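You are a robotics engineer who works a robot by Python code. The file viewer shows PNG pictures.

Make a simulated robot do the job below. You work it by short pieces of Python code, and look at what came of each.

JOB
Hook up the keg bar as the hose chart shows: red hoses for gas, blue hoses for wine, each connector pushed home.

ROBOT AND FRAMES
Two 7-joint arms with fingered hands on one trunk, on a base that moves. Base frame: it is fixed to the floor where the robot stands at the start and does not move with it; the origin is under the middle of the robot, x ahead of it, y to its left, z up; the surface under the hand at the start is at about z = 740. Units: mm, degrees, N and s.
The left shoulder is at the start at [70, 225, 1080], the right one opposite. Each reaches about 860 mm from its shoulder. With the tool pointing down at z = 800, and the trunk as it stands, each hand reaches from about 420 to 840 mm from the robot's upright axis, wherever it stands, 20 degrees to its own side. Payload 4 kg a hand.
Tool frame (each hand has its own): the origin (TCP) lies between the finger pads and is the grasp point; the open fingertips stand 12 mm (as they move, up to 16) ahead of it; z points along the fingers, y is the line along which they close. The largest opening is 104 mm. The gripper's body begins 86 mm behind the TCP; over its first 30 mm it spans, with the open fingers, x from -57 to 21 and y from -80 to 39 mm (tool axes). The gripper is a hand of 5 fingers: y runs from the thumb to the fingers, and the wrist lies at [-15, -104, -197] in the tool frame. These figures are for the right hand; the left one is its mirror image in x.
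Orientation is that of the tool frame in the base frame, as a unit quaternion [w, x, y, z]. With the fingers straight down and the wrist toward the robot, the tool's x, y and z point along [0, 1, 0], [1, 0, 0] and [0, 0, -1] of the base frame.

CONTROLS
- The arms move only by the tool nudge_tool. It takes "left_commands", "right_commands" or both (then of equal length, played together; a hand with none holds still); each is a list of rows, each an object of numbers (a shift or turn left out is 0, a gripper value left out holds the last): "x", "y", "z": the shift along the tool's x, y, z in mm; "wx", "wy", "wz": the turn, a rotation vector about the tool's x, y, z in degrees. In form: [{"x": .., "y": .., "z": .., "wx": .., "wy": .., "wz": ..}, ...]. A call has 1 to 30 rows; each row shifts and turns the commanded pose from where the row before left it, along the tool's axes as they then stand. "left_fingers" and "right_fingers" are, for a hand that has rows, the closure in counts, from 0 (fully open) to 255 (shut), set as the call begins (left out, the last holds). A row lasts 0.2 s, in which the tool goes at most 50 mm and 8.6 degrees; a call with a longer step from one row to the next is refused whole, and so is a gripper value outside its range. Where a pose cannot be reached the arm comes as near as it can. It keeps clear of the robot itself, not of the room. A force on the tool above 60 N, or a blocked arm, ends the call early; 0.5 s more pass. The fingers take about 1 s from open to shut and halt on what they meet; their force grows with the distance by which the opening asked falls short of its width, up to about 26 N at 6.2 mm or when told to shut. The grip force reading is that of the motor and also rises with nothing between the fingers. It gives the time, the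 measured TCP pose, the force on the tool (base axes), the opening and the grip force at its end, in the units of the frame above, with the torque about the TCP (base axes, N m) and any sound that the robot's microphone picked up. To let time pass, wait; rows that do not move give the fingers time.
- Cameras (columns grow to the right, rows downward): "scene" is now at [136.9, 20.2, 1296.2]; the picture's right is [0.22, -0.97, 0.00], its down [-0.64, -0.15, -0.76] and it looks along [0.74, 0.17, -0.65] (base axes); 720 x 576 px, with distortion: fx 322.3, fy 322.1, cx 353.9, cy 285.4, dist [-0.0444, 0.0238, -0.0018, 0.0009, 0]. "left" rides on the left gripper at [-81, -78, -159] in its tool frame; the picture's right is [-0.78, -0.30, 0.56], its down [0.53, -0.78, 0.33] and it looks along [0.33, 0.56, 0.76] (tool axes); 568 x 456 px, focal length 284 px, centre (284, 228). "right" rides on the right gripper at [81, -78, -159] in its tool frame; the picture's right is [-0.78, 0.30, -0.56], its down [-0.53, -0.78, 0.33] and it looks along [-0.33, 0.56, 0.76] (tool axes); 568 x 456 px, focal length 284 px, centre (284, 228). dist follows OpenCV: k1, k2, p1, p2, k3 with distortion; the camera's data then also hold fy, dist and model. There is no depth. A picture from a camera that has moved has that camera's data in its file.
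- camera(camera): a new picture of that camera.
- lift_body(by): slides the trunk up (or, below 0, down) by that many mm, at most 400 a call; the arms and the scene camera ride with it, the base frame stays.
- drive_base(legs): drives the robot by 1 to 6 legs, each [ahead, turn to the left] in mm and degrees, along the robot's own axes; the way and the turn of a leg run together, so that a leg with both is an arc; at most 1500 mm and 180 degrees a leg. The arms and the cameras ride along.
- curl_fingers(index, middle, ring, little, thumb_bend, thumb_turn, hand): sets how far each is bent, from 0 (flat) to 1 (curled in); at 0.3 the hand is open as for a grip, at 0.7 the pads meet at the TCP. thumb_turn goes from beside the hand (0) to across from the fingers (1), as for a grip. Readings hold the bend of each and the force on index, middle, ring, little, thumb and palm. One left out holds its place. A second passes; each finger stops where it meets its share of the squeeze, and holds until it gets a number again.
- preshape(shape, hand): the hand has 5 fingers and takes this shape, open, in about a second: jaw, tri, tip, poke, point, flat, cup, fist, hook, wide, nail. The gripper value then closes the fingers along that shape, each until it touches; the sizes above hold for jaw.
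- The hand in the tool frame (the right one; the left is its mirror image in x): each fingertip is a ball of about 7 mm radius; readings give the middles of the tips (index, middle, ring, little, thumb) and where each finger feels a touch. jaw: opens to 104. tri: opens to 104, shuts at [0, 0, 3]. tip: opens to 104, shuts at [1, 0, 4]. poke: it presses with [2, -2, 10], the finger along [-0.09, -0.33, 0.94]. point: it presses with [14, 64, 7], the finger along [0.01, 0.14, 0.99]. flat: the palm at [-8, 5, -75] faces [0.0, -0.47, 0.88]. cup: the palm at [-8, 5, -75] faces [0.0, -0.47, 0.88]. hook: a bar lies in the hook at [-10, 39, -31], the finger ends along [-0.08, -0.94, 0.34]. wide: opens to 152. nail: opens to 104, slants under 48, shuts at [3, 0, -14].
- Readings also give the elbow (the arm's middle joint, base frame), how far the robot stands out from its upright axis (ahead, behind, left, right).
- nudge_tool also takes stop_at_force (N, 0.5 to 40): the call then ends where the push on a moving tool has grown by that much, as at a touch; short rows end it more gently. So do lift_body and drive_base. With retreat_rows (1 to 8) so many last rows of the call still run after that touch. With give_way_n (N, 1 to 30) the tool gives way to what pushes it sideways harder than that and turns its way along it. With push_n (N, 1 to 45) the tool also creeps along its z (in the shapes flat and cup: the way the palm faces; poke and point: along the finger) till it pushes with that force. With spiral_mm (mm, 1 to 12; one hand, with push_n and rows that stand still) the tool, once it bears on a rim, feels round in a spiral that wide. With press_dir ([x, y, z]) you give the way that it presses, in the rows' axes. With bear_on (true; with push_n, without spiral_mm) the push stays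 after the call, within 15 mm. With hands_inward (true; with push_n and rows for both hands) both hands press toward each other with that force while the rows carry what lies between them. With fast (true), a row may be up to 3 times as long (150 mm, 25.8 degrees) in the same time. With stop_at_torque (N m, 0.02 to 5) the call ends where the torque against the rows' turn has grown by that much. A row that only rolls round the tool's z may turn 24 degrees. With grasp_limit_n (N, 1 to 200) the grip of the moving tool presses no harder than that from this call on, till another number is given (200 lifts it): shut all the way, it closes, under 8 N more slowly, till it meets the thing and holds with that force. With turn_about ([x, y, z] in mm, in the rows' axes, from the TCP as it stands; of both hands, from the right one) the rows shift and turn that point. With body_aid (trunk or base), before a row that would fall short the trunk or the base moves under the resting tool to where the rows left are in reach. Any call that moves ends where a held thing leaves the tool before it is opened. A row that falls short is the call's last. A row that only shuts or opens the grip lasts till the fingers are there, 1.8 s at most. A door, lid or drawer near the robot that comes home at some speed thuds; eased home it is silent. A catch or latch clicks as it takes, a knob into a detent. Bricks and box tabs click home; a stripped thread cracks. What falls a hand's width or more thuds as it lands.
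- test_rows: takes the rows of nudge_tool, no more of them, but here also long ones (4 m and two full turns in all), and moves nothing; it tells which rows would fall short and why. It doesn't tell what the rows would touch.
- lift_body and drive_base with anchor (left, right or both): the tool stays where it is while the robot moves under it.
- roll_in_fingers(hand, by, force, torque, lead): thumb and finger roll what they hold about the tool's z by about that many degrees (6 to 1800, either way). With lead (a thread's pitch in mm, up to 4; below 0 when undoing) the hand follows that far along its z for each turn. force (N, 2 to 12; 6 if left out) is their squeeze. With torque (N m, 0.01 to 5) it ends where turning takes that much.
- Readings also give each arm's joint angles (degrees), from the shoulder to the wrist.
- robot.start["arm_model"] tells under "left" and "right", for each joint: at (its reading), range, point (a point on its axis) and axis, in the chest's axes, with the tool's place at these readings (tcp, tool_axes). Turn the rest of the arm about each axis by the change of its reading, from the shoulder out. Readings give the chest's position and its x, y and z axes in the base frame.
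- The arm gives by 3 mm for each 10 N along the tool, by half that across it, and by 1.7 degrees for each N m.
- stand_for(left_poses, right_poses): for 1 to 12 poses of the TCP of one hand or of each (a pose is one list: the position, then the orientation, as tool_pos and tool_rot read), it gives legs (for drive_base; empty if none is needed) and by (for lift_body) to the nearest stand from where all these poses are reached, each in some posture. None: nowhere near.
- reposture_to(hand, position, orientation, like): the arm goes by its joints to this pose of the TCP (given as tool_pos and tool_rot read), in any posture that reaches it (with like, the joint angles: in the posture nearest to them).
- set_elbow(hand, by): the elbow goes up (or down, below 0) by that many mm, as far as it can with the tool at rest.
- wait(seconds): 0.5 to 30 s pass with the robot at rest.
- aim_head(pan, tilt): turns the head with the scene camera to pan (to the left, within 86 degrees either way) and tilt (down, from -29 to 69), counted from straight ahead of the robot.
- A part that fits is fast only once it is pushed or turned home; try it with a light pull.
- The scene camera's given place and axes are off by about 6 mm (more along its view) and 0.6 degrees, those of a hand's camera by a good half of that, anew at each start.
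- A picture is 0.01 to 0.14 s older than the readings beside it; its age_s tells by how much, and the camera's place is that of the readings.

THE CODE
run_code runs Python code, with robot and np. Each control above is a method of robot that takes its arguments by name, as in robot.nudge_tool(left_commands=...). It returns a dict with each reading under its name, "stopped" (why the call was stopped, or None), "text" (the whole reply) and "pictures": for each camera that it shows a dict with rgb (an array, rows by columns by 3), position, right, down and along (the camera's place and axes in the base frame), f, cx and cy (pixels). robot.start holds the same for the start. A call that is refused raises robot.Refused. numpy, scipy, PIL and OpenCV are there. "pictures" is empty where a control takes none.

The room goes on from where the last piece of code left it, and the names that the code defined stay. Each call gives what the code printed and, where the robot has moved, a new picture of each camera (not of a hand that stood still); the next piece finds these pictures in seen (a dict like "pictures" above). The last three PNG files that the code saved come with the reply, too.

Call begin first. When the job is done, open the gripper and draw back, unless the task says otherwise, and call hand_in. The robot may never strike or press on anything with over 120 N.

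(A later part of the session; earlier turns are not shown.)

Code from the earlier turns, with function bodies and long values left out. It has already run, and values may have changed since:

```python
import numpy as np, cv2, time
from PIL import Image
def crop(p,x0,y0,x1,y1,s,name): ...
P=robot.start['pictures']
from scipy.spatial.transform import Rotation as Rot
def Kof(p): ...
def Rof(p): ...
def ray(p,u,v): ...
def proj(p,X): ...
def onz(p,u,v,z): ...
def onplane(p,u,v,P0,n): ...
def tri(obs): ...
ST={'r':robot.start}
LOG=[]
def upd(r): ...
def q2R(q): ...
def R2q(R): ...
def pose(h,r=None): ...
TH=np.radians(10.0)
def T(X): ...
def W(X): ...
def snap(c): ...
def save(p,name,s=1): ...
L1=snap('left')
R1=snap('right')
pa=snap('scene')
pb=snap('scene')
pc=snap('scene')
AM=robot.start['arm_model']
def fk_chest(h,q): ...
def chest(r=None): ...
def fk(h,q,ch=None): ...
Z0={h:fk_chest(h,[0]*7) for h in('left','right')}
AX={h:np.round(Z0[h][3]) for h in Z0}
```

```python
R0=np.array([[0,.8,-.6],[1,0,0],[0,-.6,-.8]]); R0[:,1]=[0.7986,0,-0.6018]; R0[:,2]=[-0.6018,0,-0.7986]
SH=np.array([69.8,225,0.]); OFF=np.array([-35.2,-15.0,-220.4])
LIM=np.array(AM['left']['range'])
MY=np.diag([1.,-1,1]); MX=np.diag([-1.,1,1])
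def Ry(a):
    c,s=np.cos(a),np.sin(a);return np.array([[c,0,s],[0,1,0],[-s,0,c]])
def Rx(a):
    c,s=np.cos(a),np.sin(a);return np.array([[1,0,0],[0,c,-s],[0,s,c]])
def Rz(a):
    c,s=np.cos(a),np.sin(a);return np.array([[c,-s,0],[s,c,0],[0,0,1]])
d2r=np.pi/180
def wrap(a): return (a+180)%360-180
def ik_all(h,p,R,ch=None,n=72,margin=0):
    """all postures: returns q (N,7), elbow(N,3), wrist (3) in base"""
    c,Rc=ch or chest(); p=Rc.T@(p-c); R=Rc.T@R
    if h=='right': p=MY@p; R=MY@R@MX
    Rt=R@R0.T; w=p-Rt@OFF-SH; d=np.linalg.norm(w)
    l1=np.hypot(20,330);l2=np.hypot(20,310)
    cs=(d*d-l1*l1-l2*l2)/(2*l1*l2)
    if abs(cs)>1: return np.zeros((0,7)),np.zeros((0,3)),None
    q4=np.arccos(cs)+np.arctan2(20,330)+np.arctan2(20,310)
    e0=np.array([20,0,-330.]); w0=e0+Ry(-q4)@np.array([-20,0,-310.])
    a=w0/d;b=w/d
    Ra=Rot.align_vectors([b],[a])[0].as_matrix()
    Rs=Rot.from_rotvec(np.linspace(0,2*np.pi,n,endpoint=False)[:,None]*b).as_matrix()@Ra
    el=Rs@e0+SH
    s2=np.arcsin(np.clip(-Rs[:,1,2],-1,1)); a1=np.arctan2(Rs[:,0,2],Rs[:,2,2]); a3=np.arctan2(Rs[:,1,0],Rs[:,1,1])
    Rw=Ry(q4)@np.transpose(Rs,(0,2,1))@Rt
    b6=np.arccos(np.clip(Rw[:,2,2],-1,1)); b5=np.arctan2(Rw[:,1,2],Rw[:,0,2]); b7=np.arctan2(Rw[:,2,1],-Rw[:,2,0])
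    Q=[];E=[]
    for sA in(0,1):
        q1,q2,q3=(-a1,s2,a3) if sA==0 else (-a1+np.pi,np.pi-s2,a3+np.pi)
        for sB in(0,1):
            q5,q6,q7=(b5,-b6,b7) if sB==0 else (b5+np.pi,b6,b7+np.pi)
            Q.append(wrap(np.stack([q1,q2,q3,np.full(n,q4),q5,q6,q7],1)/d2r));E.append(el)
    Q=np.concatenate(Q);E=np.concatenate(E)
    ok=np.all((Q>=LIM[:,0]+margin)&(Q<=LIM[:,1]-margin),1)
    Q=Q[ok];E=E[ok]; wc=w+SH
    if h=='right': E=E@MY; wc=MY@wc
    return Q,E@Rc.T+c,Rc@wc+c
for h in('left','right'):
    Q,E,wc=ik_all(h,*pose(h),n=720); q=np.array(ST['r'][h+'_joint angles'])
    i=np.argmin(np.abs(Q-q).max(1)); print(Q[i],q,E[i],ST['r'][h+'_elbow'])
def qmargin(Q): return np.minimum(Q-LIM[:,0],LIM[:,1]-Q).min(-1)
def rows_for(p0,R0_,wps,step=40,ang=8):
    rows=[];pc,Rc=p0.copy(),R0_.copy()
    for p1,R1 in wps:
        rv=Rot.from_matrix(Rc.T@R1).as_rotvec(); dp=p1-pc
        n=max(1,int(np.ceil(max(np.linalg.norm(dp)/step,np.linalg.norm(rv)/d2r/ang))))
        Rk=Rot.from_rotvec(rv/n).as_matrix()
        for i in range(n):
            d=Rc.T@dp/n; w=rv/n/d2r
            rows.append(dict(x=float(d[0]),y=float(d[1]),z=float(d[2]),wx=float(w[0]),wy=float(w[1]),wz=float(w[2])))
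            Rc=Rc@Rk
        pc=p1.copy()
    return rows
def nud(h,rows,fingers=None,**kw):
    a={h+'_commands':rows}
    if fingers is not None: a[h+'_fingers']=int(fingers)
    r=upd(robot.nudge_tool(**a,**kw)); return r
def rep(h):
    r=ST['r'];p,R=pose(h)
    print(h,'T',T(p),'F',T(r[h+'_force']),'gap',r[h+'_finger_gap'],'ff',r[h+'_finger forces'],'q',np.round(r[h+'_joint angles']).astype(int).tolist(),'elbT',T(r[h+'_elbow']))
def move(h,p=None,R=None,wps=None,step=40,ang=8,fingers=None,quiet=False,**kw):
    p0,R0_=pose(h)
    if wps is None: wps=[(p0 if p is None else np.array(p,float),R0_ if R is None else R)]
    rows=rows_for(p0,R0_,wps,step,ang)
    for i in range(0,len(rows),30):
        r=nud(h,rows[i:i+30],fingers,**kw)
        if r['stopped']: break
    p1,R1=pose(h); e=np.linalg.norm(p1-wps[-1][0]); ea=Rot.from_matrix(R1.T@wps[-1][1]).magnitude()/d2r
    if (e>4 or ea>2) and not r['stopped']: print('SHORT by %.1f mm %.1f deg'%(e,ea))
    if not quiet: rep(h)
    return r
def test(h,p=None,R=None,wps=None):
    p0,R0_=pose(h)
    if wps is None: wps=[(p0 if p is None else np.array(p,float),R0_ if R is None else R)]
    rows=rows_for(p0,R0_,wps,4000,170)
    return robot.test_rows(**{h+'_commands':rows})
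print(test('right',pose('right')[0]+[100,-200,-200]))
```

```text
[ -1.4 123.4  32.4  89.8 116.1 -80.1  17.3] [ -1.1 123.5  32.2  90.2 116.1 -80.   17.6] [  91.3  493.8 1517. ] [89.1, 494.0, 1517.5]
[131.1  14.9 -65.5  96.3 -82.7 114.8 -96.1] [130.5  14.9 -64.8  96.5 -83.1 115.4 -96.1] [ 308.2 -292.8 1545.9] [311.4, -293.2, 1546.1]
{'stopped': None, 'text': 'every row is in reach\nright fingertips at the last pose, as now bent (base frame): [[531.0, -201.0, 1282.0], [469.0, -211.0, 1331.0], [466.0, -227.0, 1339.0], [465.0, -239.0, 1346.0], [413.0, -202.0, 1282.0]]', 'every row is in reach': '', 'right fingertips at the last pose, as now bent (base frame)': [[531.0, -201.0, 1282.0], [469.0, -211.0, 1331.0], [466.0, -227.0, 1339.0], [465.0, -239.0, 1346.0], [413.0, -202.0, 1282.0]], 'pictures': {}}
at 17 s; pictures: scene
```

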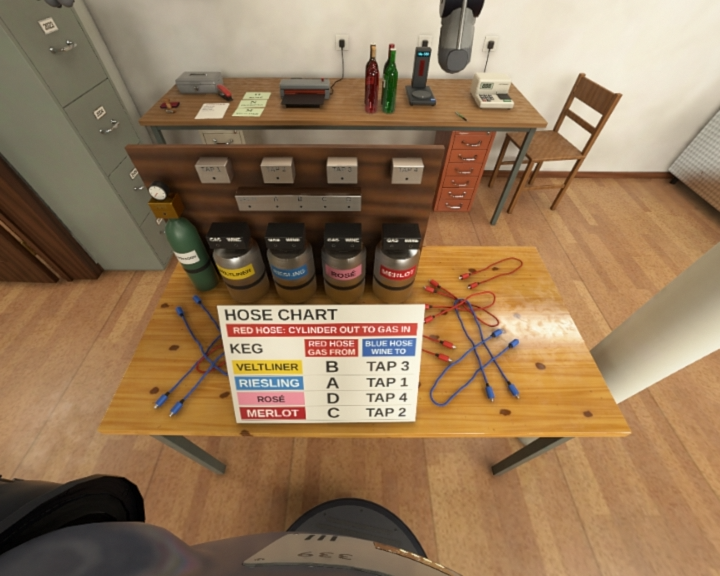

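```python
def camtool(h,pic):
    p,R=pose(h,pic['st']); return R.T@(np.array(pic['position'])-p), R.T@Rof(pic)
CT={'right':camtool('right',R1),'left':camtool('left',L1)}
print(CT)
ZT=745.
def box_d(P,lo,hi):
    d=np.maximum(np.maximum(np.array(lo)-P,P-np.array(hi)),0); return np.linalg.norm(d,axis=-1)
def env_d(Pw,table=True):
    P=T(Pw); ds={}
    if table: ds['table']=box_d(P,[330,-660,650],[970,595,ZT])
    ds['board']=box_d(P,[820,-205,700],[850,500,1185])
    ds['taps']=box_d(P,[786,-170,1100],[830,350,1165])
    ds['manif']=box_d(P,[786,-30,1025],[830,280,1078])
    ds['kegs']=np.minimum(box_d(P,[700,-160,700],[830,335,1003]),box_d(P,[685,-175,700],[830,350,930]))
    ds['cyl']=box_d(P,[705,385,700],[830,480,1130])
    u=np.array([150,0,264.]);Lc=np.linalg.norm(u);u/=Lc;n=np.array([u[2],0,-u[0]])
    Q=P-np.array([362,0,748.]);Q=np.stack([Q@u,Q[...,1],Q@n],-1)
    ds['chart']=box_d(Q,[0,-160,-4],[Lc+3,266,10])
    ds['pillar']=np.linalg.norm(P[...,:2]-[600,-900],axis=-1)-160
    return ds
def hand_spheres(h):
    s=1 if h=='right' else -1
    S=[([81,-78,-159],28),([45,-90,-175],25),([-15,-104,-197],48),([-15,-70,-155],42),([-15,-35,-115],42),([-17,5,-85],36),([-30,25,-55],26),([5,35,-55],18),([5,-35,-60],20),([0,25,-20],12),([0,-25,-20],12)]
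    return np.array([[c[0]*s,c[1],c[2]] for c,_ in S],float),np.array([r for _,r in S],float)
def hand_clear(h,p,R,table=True):
    C,r=hand_spheres(h); ds=env_d(p+C@R.T,table)
    best=min(((np.min(d-r),k,int(np.argmin(d-r))) for k,d in ds.items())); return best
def arm_clear(h,E,wc,ch=None):
    c,Rc=ch or chest(); sh=c+Rc@(SH*[1,1 if h=='left' else -1,1])
    t=np.linspace(0,1,7)[None,:,None]
    P=np.concatenate([sh+(E[:,None]-sh)*t,E[:,None]+(wc-E[:,None])*t],1); r=np.array([62]*7+[58,56,54,52,50,48,48.])
    d=np.min([ (v-r).min(1) for v in env_d(P).values()],0)
    # self: trunk and head
    Pc=(P[:,4:]-c)@Rc
    ds=np.minimum(box_d(Pc,[-130,-150,-900],[120,150,80]),box_d(Pc,[-80,-90,0],[160,90,300]))-r[4:]
    return d,ds.min(1)
def best_post(h,p,R,ch=None,q0=None,margin=4,wq=0.15):
    Q,E,wc=ik_all(h,p,R,ch,margin=margin)
    if len(Q)==0: return None
    d,ds=arm_clear(h,E,wc,ch); m=qmargin(Q)
    sc=np.minimum(m,25)+np.minimum(d,60)*.5+np.minimum(ds,30)*.7
    if q0 is not None: sc=sc-wq*np.abs(Q-q0).max(1)
    i=np.argmax(sc); return dict(q=Q[i],E=E[i],m=m[i],d=d[i],ds=ds[i],sc=sc[i])
def qof(h): return np.array(ST['r'][h+'_joint angles'],float)
def cam_pose(h,c,target,roll,px=(200,170)):
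    """tool pose such that camera at c sees target at pixel px"""
    if h=='left': px=(568-px[0],px[1])
    a=np.array(target,float)-c;a/=np.linalg.norm(a)
    b=np.array([(px[0]-284)/284,(px[1]-228)/284,1]);b/=np.linalg.norm(b)
    Rc=Rot.from_rotvec(a*roll*d2r).as_matrix()@Rot.align_vectors([a],[b])[0].as_matrix()
    R=Rc@CT[h][1].T; return c-R@CT[h][0],R
def find_look(h,cT,tT,px=(200,170),wq=0.3):
    out=[]
    for roll in range(0,360,10):
        p,R=cam_pose(h,W(cT),W(tT),roll,px)
        b=best_post(h,p,R,q0=qof(h),wq=wq)
        hc=hand_clear(h,p,R)
        if b and hc[0]>30 and b['d']>20 and b['ds']>0: out.append((b['sc'],roll,p,R,b,hc))
    out.sort(key=lambda t:-t[0]); return out
for h,c,t in[('right',[560,-330,1250],[620,-300,745]),('left',[500,400,1200],[550,380,745])]:
    for o in find_look(h,c,t)[:4]: print(h,o[1],T(o[2]),o[4],o[5])
```

```text
{'right': (array([  80.4,  -79.1, -160. ]), array([[-0.8, -0.5, -0.3],
       [ 0.3, -0.8,  0.6],
       [-0.6,  0.3,  0.8]])), 'left': (array([ -84.1,  -78. , -157.8]), array([[-0.8,  0.5,  0.3],
       [-0.3, -0.8,  0.6],
       [ 0.6,  0.3,  0.8]]))}
right 320 [ 516.7 -377.1 1065. ] {'q': array([  89.7,   48.9,  -97. ,   79.5,  -88.9,   74.9, -131.6]), 'E': array([ 301.8, -461.3, 1323.2]), 'm': np.float64(40.09952271989326), 'd': np.float64(279.46139290672903), 'ds': np.float64(192.4333424016812), 'sc': np.float64(63.749687826633036)} (np.float64(216.72565032493415), 'chart', 10)
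right 330 [ 507.7 -365.  1064.6] {'q': array([  89.3,   50.8,  -96.6,   84.2,  -90.2,   75.1, -118.6]), 'E': array([ 293.9, -468.8, 1322.1]), 'm': np.float64(39.887381702816555), 'd': np.float64(288.06149274239016), 'ds': np.float64(194.93320418312538), 'sc': np.float64(63.651944245866005)} (np.float64(204.51244768302954), 'chart', 10)
right 10 [ 495.5 -307.  1066.6] {'q': array([  92.5,   51.9, -101. ,   97.7,  -91.7,   73.9,  -66.1]), 'E': array([ 289. , -473.2, 1332.5]), 'm': np.float64(41.11668601175296), 'd': np.float64(284.7731459937273), 'ds': np.float64(196.41029915674324), 'sc': np.float64(63.54499419647411)} (np.float64(151.42727812659223), 'chart', 10)
right 340 [ 500.9 -351.5 1064.6] {'q': array([  88.8,   52.1,  -96. ,   88.5,  -91.5,   75.5, -105.5]), 'E': array([ 288.2, -473.9, 1320.5]), 'm': np.float64(39.476031137582), 'd': np.float64(297.8039588040563), 'ds': np.float64(196.65058816450107), 'sc': np.float64(63.50110527118286)} (np.float64(191.55745291752552), 'chart', 10)
left 230 [ 479.8  472.9 1020.2] {'q': array([-24.3,  93. ,   6.3,  89. ,  94.3, -64.7,  15.7]), 'E': array([  95.8,  553.6, 1336.2]), 'm': np.float64(41.739656162231995), 'd': np.float64(199.5449859307562), 'ds': np.float64(232.6287877221452), 'sc': np.float64(66.840100026361)} (np.float64(145.89811975218927), 'cyl', 5)
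left 240 [ 494.3  478.6 1021.5] {'q': array([-33.6, 107.3,   1.2,  85.3, 112. , -51.6,   0.7]), 'E': array([ 141.1,  539.1, 1397.8]), 'm': np.float64(32.35139822916659), 'd': np.float64(185.38201388225932), 'ds': np.float64(222.95202279784377), 'sc': np.float64(66.23541946874998)} (np.float64(127.93040173350346), 'cyl', 5)
left 220 [ 466.4  464.8 1019.1] {'q': array([-39.3,  84.8,  28.4,  93. ,  86.1, -71.9,  27.1]), 'E': array([  70.5,  553.7, 1299.9]), 'm': np.float64(26.707013262798483), 'd': np.float64(213.67214747926022), 'ds': np.float64(232.67222953191833), 'sc': np.float64(64.39367716058594)} (np.float64(163.92607847969555), 'cyl', 7)
left 250 [ 509.6  481.6 1023.1] {'q': array([-40. , 114.7,   0.3,  81.9, 123.5, -46.8, -14.2]), 'E': array([ 173.9,  523.9, 1419.9]), 'm': np.float64(26.045570835992976), 'd': np.float64(171.647912304012), 'ds': np.float64(213.43883792585598), 'sc': np.float64(64.3436712507979)} (np.float64(110.68945182578159), 'cyl', 5)
at 17 s; pictures: none, as the robot has not moved
```

```python
CT['right']=(np.array([81.,-78,-159]),CT['right'][1]);CT['left']=(np.array([-81.,-78,-159]),CT['left'][1])
def still(): return upd(robot.wait(seconds=0.5))
upd(robot.preshape(shape='tri',hand='right'));upd(robot.preshape(shape='tri',hand='left'))
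o=find_look('right',[560,-330,1250],[620,-300,745])[2]; move('right',o[2],o[3])
o=find_look('left',[500,400,1200],[550,380,745])[0]; move('left',o[2],o[3])
still()
R2=snap('right');L2=snap('left')
print(camtool('right',R2)[0],camtool('left',L2)[0])
save(R2,'a.png',2.5);save(L2,'b.png',2.5)
```

```text
right T [ 493.5 -307.3 1068.4] F [ 0.6 -0.6 -0.1] gap 101.6 ff [0.1, 0.0, 0.1, 0.0, 0.0, 0.0] q [93, 52, -102, 98, -91, 73, -66] elbT [ 199.2 -517.8 1337.5]
left T [ 477.8  470.2 1020.1] F [ 0.7  0.5 -0.8] gap 102.3 ff [0.1, 0.0, 0.1, 0.0, 0.1, 0.0] q [-3, 68, 11, 90, 69, -90, 12] elbT [ 175.4  510.1 1207.3]
[  83.4  -79.  -158.6] [ -83.7  -77.3 -157.6]
at 27 s; pictures: scene, right, left, a.png, b.png
```

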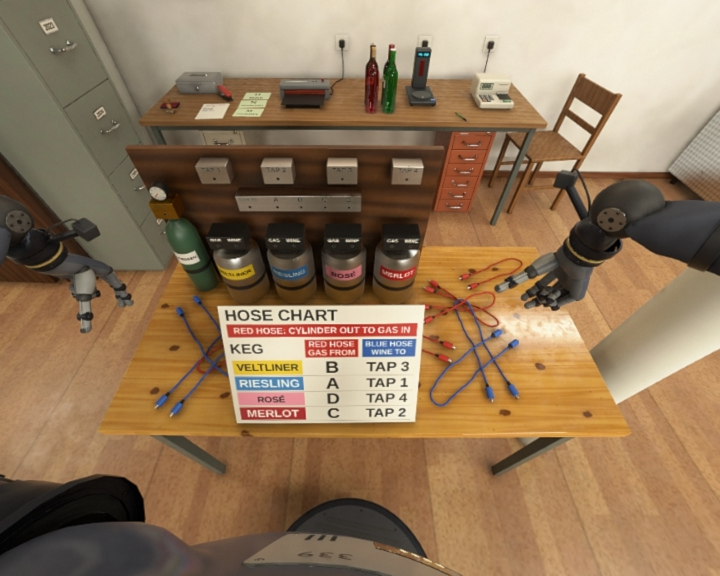

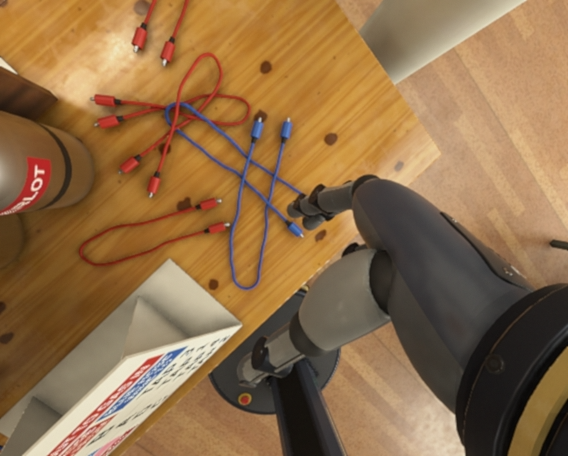

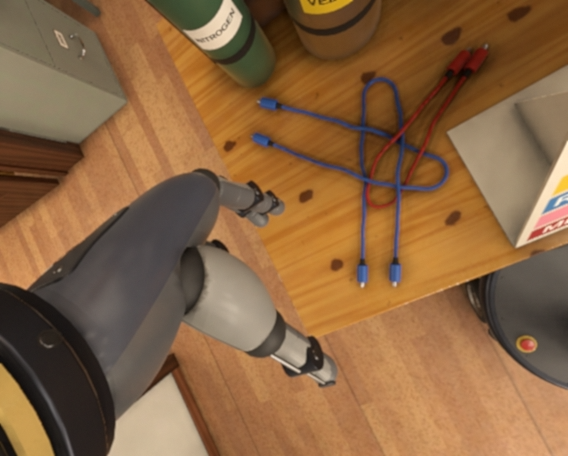

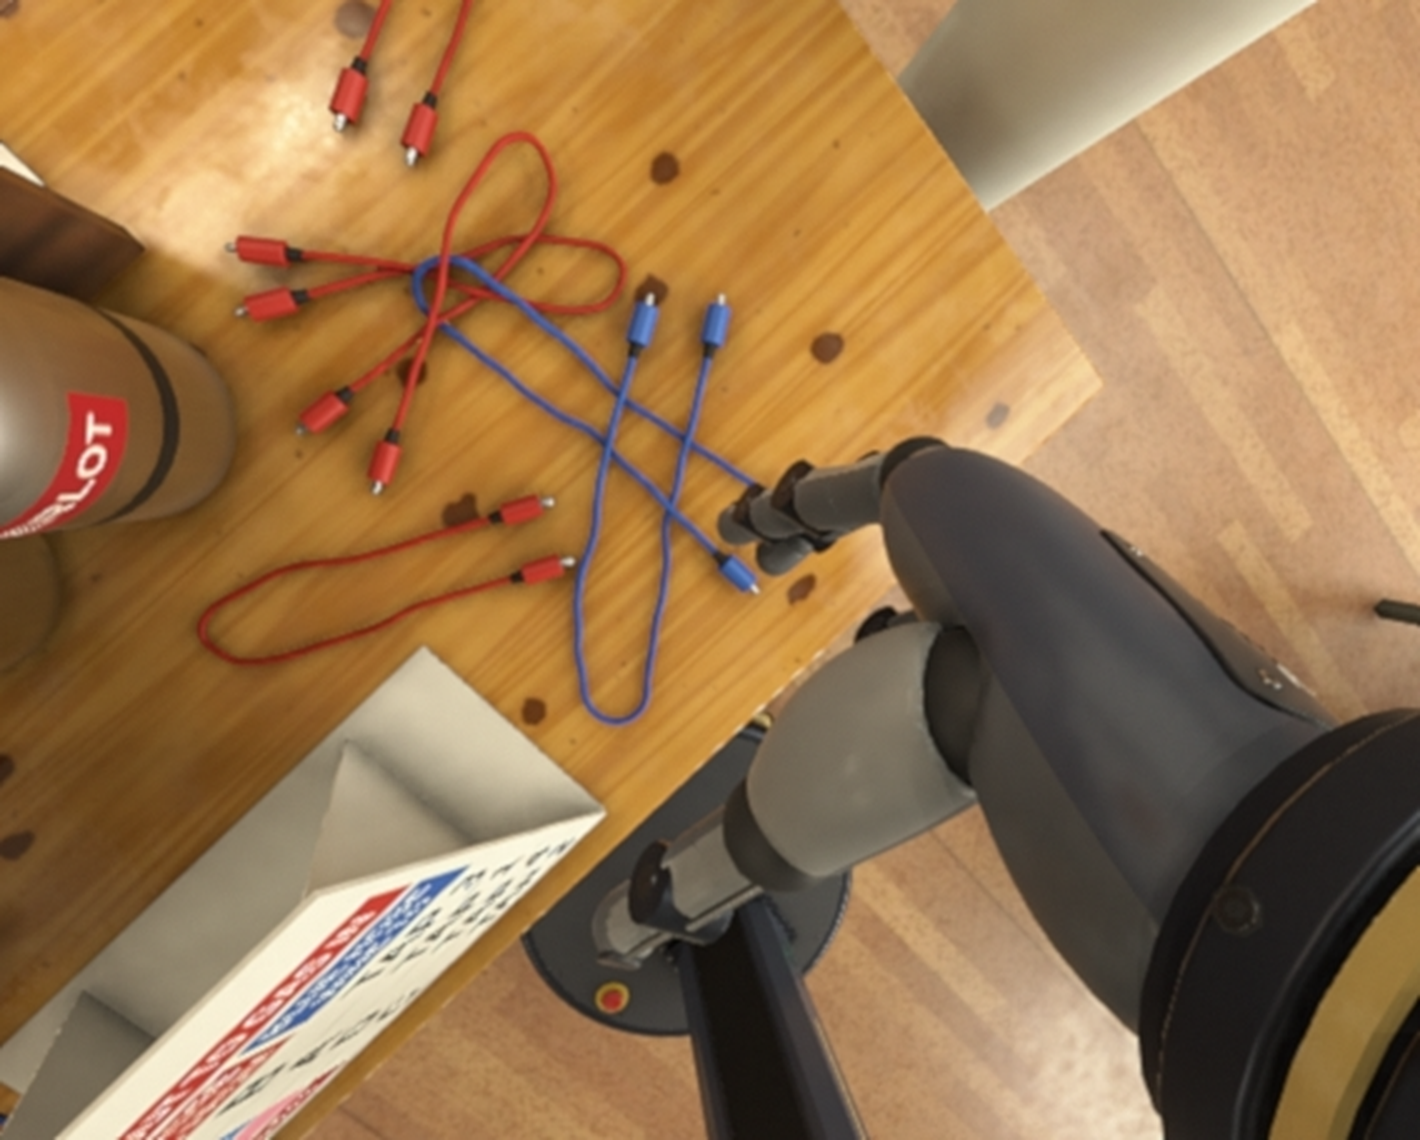

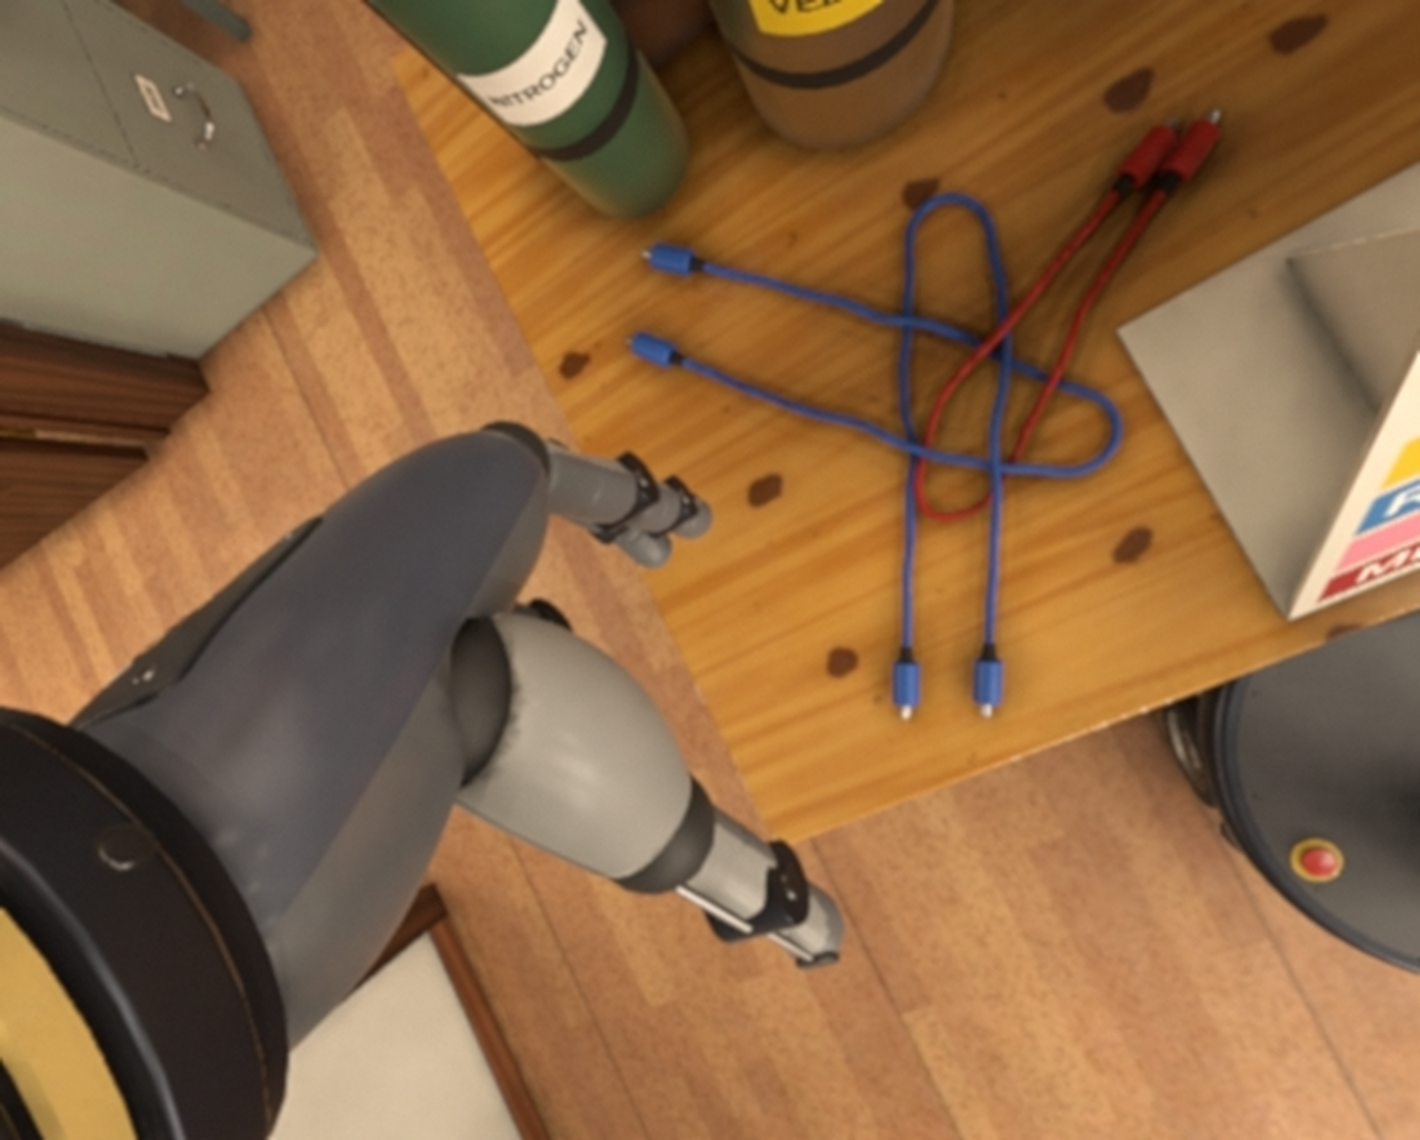

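```python
def plen(p,pts,s=2.5,z=748):
    X=np.array([T(onz(p,(u+.5)/s-.5,(v+.5)/s-.5,z)) for u,v in pts]); return np.linalg.norm(np.diff(X,axis=0),axis=1).sum(),X[0],X[-1]
print('red near',plen(R2,[(492,519),(410,545),(350,561),(290,568),(230,597),(203,627),(215,653),(245,662),(310,649),(380,627),(420,606),(512,579)]))
print('red x1',plen(R2,[(302,256),(410,270),(480,293),(540,308),(590,310),(622,280),(612,250),(545,238),(480,250),(410,270),(307,295)]))
print('red x2',plen(R2,[(350,392),(430,325),(490,285),(540,228),(553,180),(538,142),(510,135),(475,175),(447,220),(440,310),(415,370),(395,432)]))
print('blue r1',plen(R2,[(634,358),(608,445),(596,530),(578,585),(581,680),(598,715),(620,721),(645,700),(662,600),(668,520),(688,440),(708,357)]))
print('blue l1',plen(L2,[(907,648),(914,460),(904,390),(910,320),(912,225),(935,200),(965,200),(988,225),(1004,340),(996,460),(990,645)]))
print('blue l2',plen(L2,[(705,267),(850,303),(890,320),(950,330),(1060,385),(1105,400),(1118,435),(1095,467),(1060,472),(930,456),(870,428),(800,410),(685,363)]))
print('red l',plen(L2,[(1117,195),(1030,300),(950,385),(925,450),(921,500),(945,517),(985,505),(1020,450),(1065,355),(1085,300),(1162,192)]))
for p,pts in[(L2,[(906,718),(906,705),(907,661),(907,648)]),(L2,[(893,683),(921,683)]),(R2,[(226,248),(238,249),(286,254),(302,256)])]:
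    X=np.array([T(onz(p,(u+.5)/2.5-.5,(v+.5)/2.5-.5,753)) for u,v in pts]);print(X,np.linalg.norm(np.diff(X,axis=0),axis=1))
print('foot',T(onz(R2,425/2.5,647/2.5,747)),T(onz(R2,606/2.5,812/2.5,747)),T(onz(L2,1117/2.5,329/2.5,747)),T(onz(L2,1290/2.5,618/2.5,747)))
print('corner',tri([(R2,1102/2.5,383/2.5),(pc,612,311)]),tri([(L2,773/2.5,842/2.5),(pc,118,303)]))
crop(R2,70,30,320,250,5.5,'a.png');crop(L2,330,30,510,230,6,'b.png')
```

```text
red near (np.float64(424.26637841383194), array([ 580.4, -250.9,  748. ]), array([ 541.6, -231.3,  748. ]))
red x1 (np.float64(426.12176399499367), array([ 775.3, -282.8,  748. ]), array([ 757.3, -268. ,  748. ]))
red x2 (np.float64(443.94410211380614), array([ 699.3, -243.9,  748. ]), array([ 663.1, -246.1,  748. ]))
blue r1 (np.float64(551.5768831388468), array([ 594.9, -396.9,  748. ]), array([ 561.9, -436. ,  748. ]))
blue l1 (np.float64(555.4110919113351), array([432.2, 445.2, 748. ]), array([413.9, 400.7, 748. ]))
blue l2 (np.float64(557.7452907959378), array([708.3, 448.5, 748. ]), array([661.3, 488.8, 748. ]))
red l (np.float64(430.39423311173624), array([610.7, 231.5, 748. ]), array([599.5, 212.9, 748. ]))
[[394.2 464.8 753. ]
 [401.5 461.1 753. ]
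 [425.8 448.3 753. ]
 [433.  444.7 753. ]] [ 8.2 27.5  8.1]
[[416.9 462.1 753. ]
 [410.2 446.9 753. ]] [16.6]
[[ 803.9 -253.5  753. ]
 [ 799.2 -258.2  753. ]
 [ 779.8 -277.   753. ]
 [ 773.1 -283.3  753. ]] [ 6.7 27.   9.1]
foot [ 547.2 -155.3  747. ] [ 367.8 -156.5  747. ] [545.  262.3 747. ] [363.5 257.6 747. ]
corner (array([ 449.8, -597.1,  729.3]), array([0.7, 0.7])) (array([245.5, 633.1, 753.6]), array([1., 1.]))
at 27 s; pictures: a.png, b.png
```

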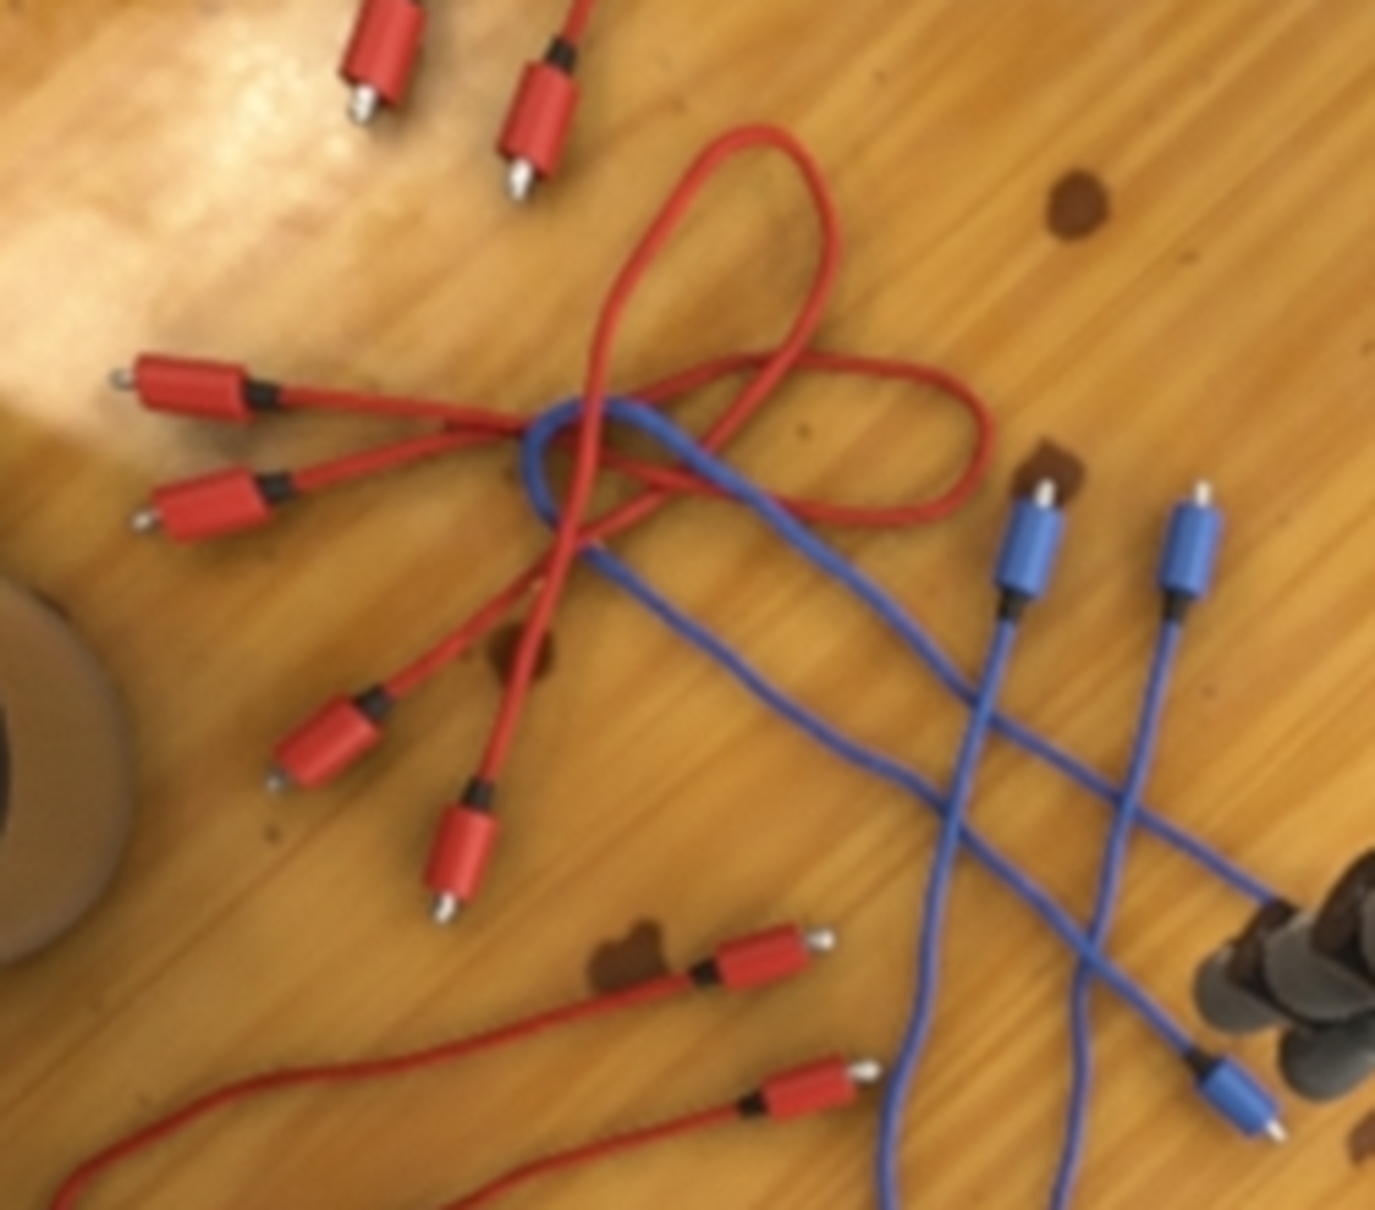

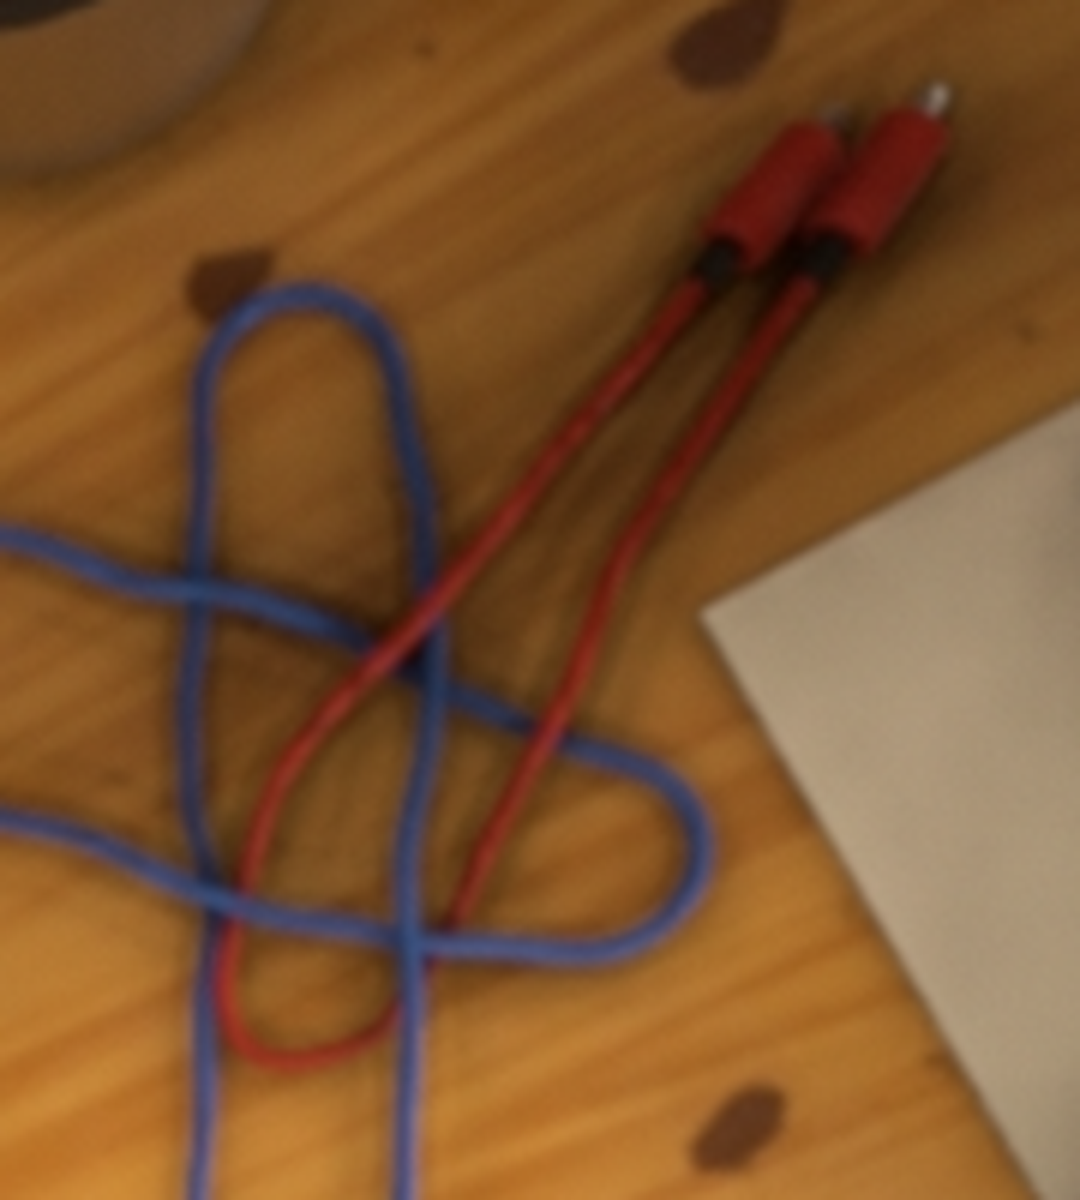

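```python
def grip_R(h,a,tau,rho=0,dn=None):
    """a: pin direction (base). tau: tilt of fingers toward pin. rho>0: wrist goes outward"""
    a=np.array(a,float);a/=np.linalg.norm(a)
    dn=np.array([0,0,-1.]) if dn is None else np.array(dn,float)
    dn=dn-a*(dn@a);dn/=np.linalg.norm(dn)
    s=1 if h=='right' else -1
    dn=Rot.from_rotvec(a*s*rho*d2r).apply(dn)
    t=tau*d2r; z=np.cos(t)*dn+np.sin(t)*a; x=s*(np.cos(t)*a-np.sin(t)*dn)
    return np.array([x,np.cross(z,x),z]).T
XT=W([1,0,0]);YT=W([0,1,0]);ZU=np.array([0,0,1.])
for h in('right','left'): print(h,T(grip_R(h,XT,25,28)@np.array([-15*(1 if h=='right' else -1),-104,-197])))
SK={'OUT':(720,435,1040),'IN':(790,243,1043),'A':(790,183,1043),'B':(790,123,1043),'C':(790,63,1043),'D':(790,3,1043),
    'T1':(790,313,1122),'T2':(790,166,1122),'T3':(790,18,1122),'T4':(790,-130,1122)}
for i,n in enumerate(['Ve','Ri','Ro','Me']):
    pass
S=P['scene']
for n,(u,v) in dict(Veg=(388,540),Vew=(475,542),Rig=(661,546),Riw=(752,549),Rog=(944,554),Row=(1035,557),Meg=(1231,564),Mew=(1324,568),OUT=(152,377)).items():
    print(n,[T(onplane(S,110+(u+.5)/4-.5,80+(v+.5)/4-.5,W([x,0,0]),XT)) for x in(700,720,740)])
for n,a,b in[('Rig',(661,546),(303,163)),('Riw',(752,549),(392,217)),('Rog',(944,554),(560,318)),('Mew',(1324,568),(820,474))]:
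    X,e=tri([(S,110+(a[0]+.5)/4-.5,80+(a[1]+.5)/4-.5),(P['right'],(b[0]+.5)/3-.5,(b[1]+.5)/3-.5)]);print(n,T(X),e)
X,e=tri([(S,110+152.5/4-.5,80+377.5/4-.5),(P['left'],200+78.5/3-.5,717.5/3-.5)]);print(T(X),e)
```

```text
right [-96.9  11.  200.9]
left [-96.9 -11.  200.9]
Veg [array([700. , 321.2, 985.3]), array([720. , 332.8, 974.2]), array([740. , 344.4, 963.1])]
Vew [array([700. , 276.3, 985.1]), array([720. , 286.2, 974.1]), array([740. , 296.2, 963. ])]
Rig [array([700. , 181.7, 985.1]), array([720. , 188.3, 974. ]), array([740. , 194.9, 963. ])]
Riw [array([700. , 136.2, 984.6]), array([720. , 141.2, 973.5]), array([740. , 146.2, 962.4])]
Rog [array([700. ,  41.3, 984.3]), array([720. ,  42.9, 973.2]), array([740. ,  44.5, 962.1])]
Row [array([700. ,  -3.3, 984. ]), array([720. ,  -3.2, 972.8]), array([740. ,  -3.2, 961.7])]
Meg [array([700. , -98.6, 983. ]), array([ 720. , -102. ,  971.9]), array([ 740. , -105.3,  960.7])]
Mew [array([ 700. , -143.7,  982.3]), array([ 720. , -148.7,  971.1]), array([ 740. , -153.7,  959.9])]
OUT [array([ 700. ,  410.1, 1067.7]), array([ 720. ,  424.8, 1059.6]), array([ 740. ,  439.6, 1051.4])]
Rig [720.6 185.4 973.9] [2.9 2.9]
Riw [720.9 139.1 973.2] [2.2 2.2]
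Rog [720.4  41.1 973.4] [1.8 1.8]
Mew [ 724.4 -151.   969.1] [1.3 1.3]
[ 761.5  451.9 1043.9] [2.8 2.8]
at 27 s; pictures: none, as the robot has not moved
```

```python
SK.update({'OUT':(760,452,1043),'Veg':(720,333,973),'Vew':(720,286,973),'Rig':(720,187,973),'Riw':(720,141,973),'Rog':(720,42,973),'Row':(720,-4,973),'Meg':(720,-103,973),'Mew':(720,-149,973)})
def chT(x,y,z,hd=0): return W([x,y,z]),Rz(TH+hd*d2r)
for cx,cz in[(60,1200),(60,1300),(140,1200),(140,1300),(200,1300)]:
  for tau,rho in[(25,0),(25,28),(45,28)]:
    ch=chT(cx,20,cz)
    for h in('right','left'):
        s=''
        for n in['OUT','T1','Veg','IN','Rig','Rog','D','Meg','Mew','T4']:
            b=best_post(h,W(SK[n])-XT*14,grip_R(h,XT,tau,rho),ch)
            s+=' %s:%s'%(n,'--' if b is None else '%d/%d/%d'%(b['m'],b['d'],b['ds']))
        print(cx,cz,tau,rho,h[0],s)
```

```text
60 1200 25 0 r  OUT:-- T1:-- Veg:-- IN:-- Rig:-- Rog:10/101/81 D:6/70/68 Meg:24/113/127 Mew:24/113/139 T4:22/119/109
60 1200 25 0 l  OUT:25/60/190 T1:26/119/145 Veg:25/109/177 IN:25/70/139 Rig:24/113/139 Rog:16/112/99 D:-- Meg:-- Mew:-- T4:--
60 1200 25 28 r  OUT:-- T1:-- Veg:-- IN:-- Rig:-- Rog:27/119/127 D:26/85/123 Meg:26/115/162 Mew:26/120/172 T4:25/143/146
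60 1200 25 28 l  OUT:25/79/192 T1:26/143/172 Veg:25/75/190 IN:27/85/167 Rig:26/107/171 Rog:27/117/138 D:20/85/107 Meg:9/112/78 Mew:-- T4:--
60 1200 45 28 r  OUT:-- T1:-- Veg:-- IN:-- Rig:-- Rog:26/79/127 D:27/117/130 Meg:25/75/163 Mew:25/74/173 T4:25/151/158
60 1200 45 28 l  OUT:26/84/177 T1:27/150/184 Veg:26/84/199 IN:25/114/171 Rig:25/72/172 Rog:26/79/138 D:24/117/120 Meg:10/74/82 Mew:-- T4:--
60 1300 25 0 r  OUT:-- T1:-- Veg:-- IN:-- Rig:-- Rog:7/104/78 D:-- Meg:26/113/130 Mew:26/113/142 T4:25/119/126
60 1300 25 0 l  OUT:25/60/100 T1:26/119/160 Veg:26/111/175 IN:25/70/148 Rig:26/113/141 Rog:16/112/100 D:-- Meg:-- Mew:-- T4:--
60 1300 25 28 r  OUT:-- T1:-- Veg:-- IN:-- Rig:-- Rog:25/112/112 D:25/85/117 Meg:26/112/147 Mew:27/116/154 T4:25/143/154
60 1300 25 28 l  OUT:25/79/166 T1:25/143/175 Veg:26/75/160 IN:26/85/155 Rig:27/104/154 Rog:26/115/125 D:19/85/107 Meg:7/128/75 Mew:-- T4:--
60 1300 45 28 r  OUT:-- T1:-- Veg:-- IN:-- Rig:-- Rog:26/79/118 D:28/117/126 Meg:25/79/157 Mew:25/79/167 T4:26/151/159
60 1300 45 28 l  OUT:31/84/110 T1:25/151/167 Veg:32/63/104 IN:25/60/85 Rig:25/79/167 Rog:27/79/131 D:23/117/116 Meg:8/79/82 Mew:-- T4:--
140 1200 25 0 r  OUT:-- T1:-- Veg:-- IN:-- Rig:-- Rog:12/113/84 D:15/70/89 Meg:20/113/125 Mew:20/113/144 T4:21/119/113
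140 1200 25 0 l  OUT:27/60/201 T1:22/119/156 Veg:21/113/183 IN:22/70/148 Rig:20/113/143 Rog:18/113/99 D:11/70/79 Meg:-- Mew:-- T4:--
140 1200 25 28 r  OUT:-- T1:-- Veg:-- IN:-- Rig:7/101/73 Rog:26/129/134 D:27/85/134 Meg:25/129/172 Mew:25/129/183 T4:25/143/159
140 1200 25 28 l  OUT:28/79/213 T1:25/143/189 Veg:28/75/208 IN:25/85/183 Rig:25/121/183 Rog:25/129/146 D:25/85/126 Meg:16/100/97 Mew:7/101/72 T4:--
140 1200 45 28 r  OUT:-- T1:-- Veg:-- IN:-- Rig:5/71/69 Rog:26/79/119 D:27/117/133 Meg:25/79/168 Mew:25/79/181 T4:25/151/165
140 1200 45 28 l  OUT:26/84/202 T1:26/148/199 Veg:24/84/212 IN:26/117/188 Rig:25/79/181 Rog:25/79/132 D:25/117/126 Meg:13/79/91 Mew:5/71/68 T4:5/151/62
140 1300 25 0 r  OUT:-- T1:-- Veg:-- IN:-- Rig:-- Rog:12/113/88 D:16/70/98 Meg:21/113/134 Mew:21/113/147 T4:23/119/128
140 1300 25 0 l  OUT:25/60/204 T1:23/119/170 Veg:25/113/185 IN:23/70/158 Rig:22/113/146 Rog:17/113/102 D:11/70/83 Meg:-- Mew:-- T4:--
140 1300 25 28 r  OUT:-- T1:-- Veg:-- IN:-- Rig:6/129/75 Rog:25/129/128 D:25/85/137 Meg:25/127/164 Mew:26/129/173 T4:28/143/169
140 1300 25 28 l  OUT:25/79/195 T1:25/143/194 Veg:25/75/183 IN:26/85/179 Rig:26/120/173 Rog:27/129/141 D:26/85/129 Meg:15/123/97 Mew:6/129/74 T4:4/143/64
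140 1300 45 28 r  OUT:-- T1:-- Veg:-- IN:-- Rig:4/79/72 Rog:25/79/124 D:26/117/136 Meg:25/79/161 Mew:22/79/171 T4:26/151/172
140 1300 45 28 l  OUT:25/84/129 T1:27/150/196 Veg:27/64/119 IN:26/117/186 Rig:22/79/171 Rog:26/79/135 D:27/117/127 Meg:13/79/85 Mew:4/80/71 T4:6/151/68
200 1300 25 0 r  OUT:-- T1:-- Veg:-- IN:-- Rig:-- Rog:12/113/88 D:17/70/97 Meg:20/113/136 Mew:19/113/149 T4:21/119/130
200 1300 25 0 l  OUT:27/60/213 T1:20/119/177 Veg:20/113/192 IN:22/70/159 Rig:19/113/149 Rog:16/113/100 D:13/70/89 Meg:-- Mew:-- T4:--
200 1300 25 28 r  OUT:-- T1:-- Veg:-- IN:-- Rig:9/117/85 Rog:27/129/133 D:27/85/144 Meg:27/129/173 Mew:25/129/182 T4:25/143/177
200 1300 25 28 l  OUT:25/79/208 T1:26/143/205 Veg:25/75/197 IN:25/85/191 Rig:26/124/184 Rog:26/115/145 D:25/85/135 Meg:17/129/102 Mew:9/116/84 T4:10/143/81
200 1300 45 28 r  OUT:-- T1:-- Veg:-- IN:-- Rig:6/63/64 Rog:24/79/122 D:25/117/132 Meg:24/79/165 Mew:21/79/179 T4:27/151/173
200 1300 45 28 l  OUT:25/84/152 T1:24/148/207 Veg:19/64/123 IN:25/117/193 Rig:21/79/178 Rog:26/79/133 D:26/117/122 Meg:13/79/91 Mew:5/63/64 T4:9/151/76
at 27 s; pictures: none, as the robot has not moved
```

```python
move('right',W([450,-250,1250]),grip_R('right',W([1,0.6,0]),20,15))
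move('left',W([450,330,1250]),grip_R('left',W([1,-0.6,0]),20,15))
r=upd(robot.drive_base(legs=[[0,10.2],[100,0]]))
print(r['robot x, y, heading'],T(r['chest position']),r['chest axes']);rep('left');rep('right')
upd(robot.aim_head(pan=5,tilt=40))
```

```text
right T [ 451.7 -250.1 1250.8] F [0.3 0.2 0.2] gap 101.6 ff [0.0, 0.0, 0.0, 0.0, 0.1, 0.0] q [116, 50, -96, 122, -97, 91, -51] elbT [ 187.2 -508.2 1426.1]
left T [ 452.5  327.6 1248.3] F [-0.1 -0.3 -0.1] gap 102.3 ff [0.0, 0.0, 0.0, 0.0, 0.0, 0.0] q [-5, 83, 36, 132, 78, -108, 110] elbT [ 178.4  534.6 1303.9]
[102.5, 17.4, 10.2] [  99.1   -1.  1331.1] [[0.9841, 0.1777, 0.0012], [-0.1777, 0.9841, 0.0002], [-0.0012, -0.0004, 1.0]]
left T [ 485.7  404.4 1248.1] F [-1.   0.8 -0.3] gap 102.3 ff [0.0, 0.0, 0.1, 0.0, 0.0, 0.0] q [-5, 83, 36, 132, 78, -108, 110] elbT [ 179.4  555.3 1300.6]
right T [ 586.2 -165.2 1250.5] F [-0.2 -0.3  0.1] gap 101.6 ff [0.1, 0.1, 0.0, 0.0, 0.0, 0.0] q [116, 50, -96, 122, -97, 91, -51] elbT [ 375.9 -464.6 1425.1]
at 35 s; pictures: scene, right, left
```

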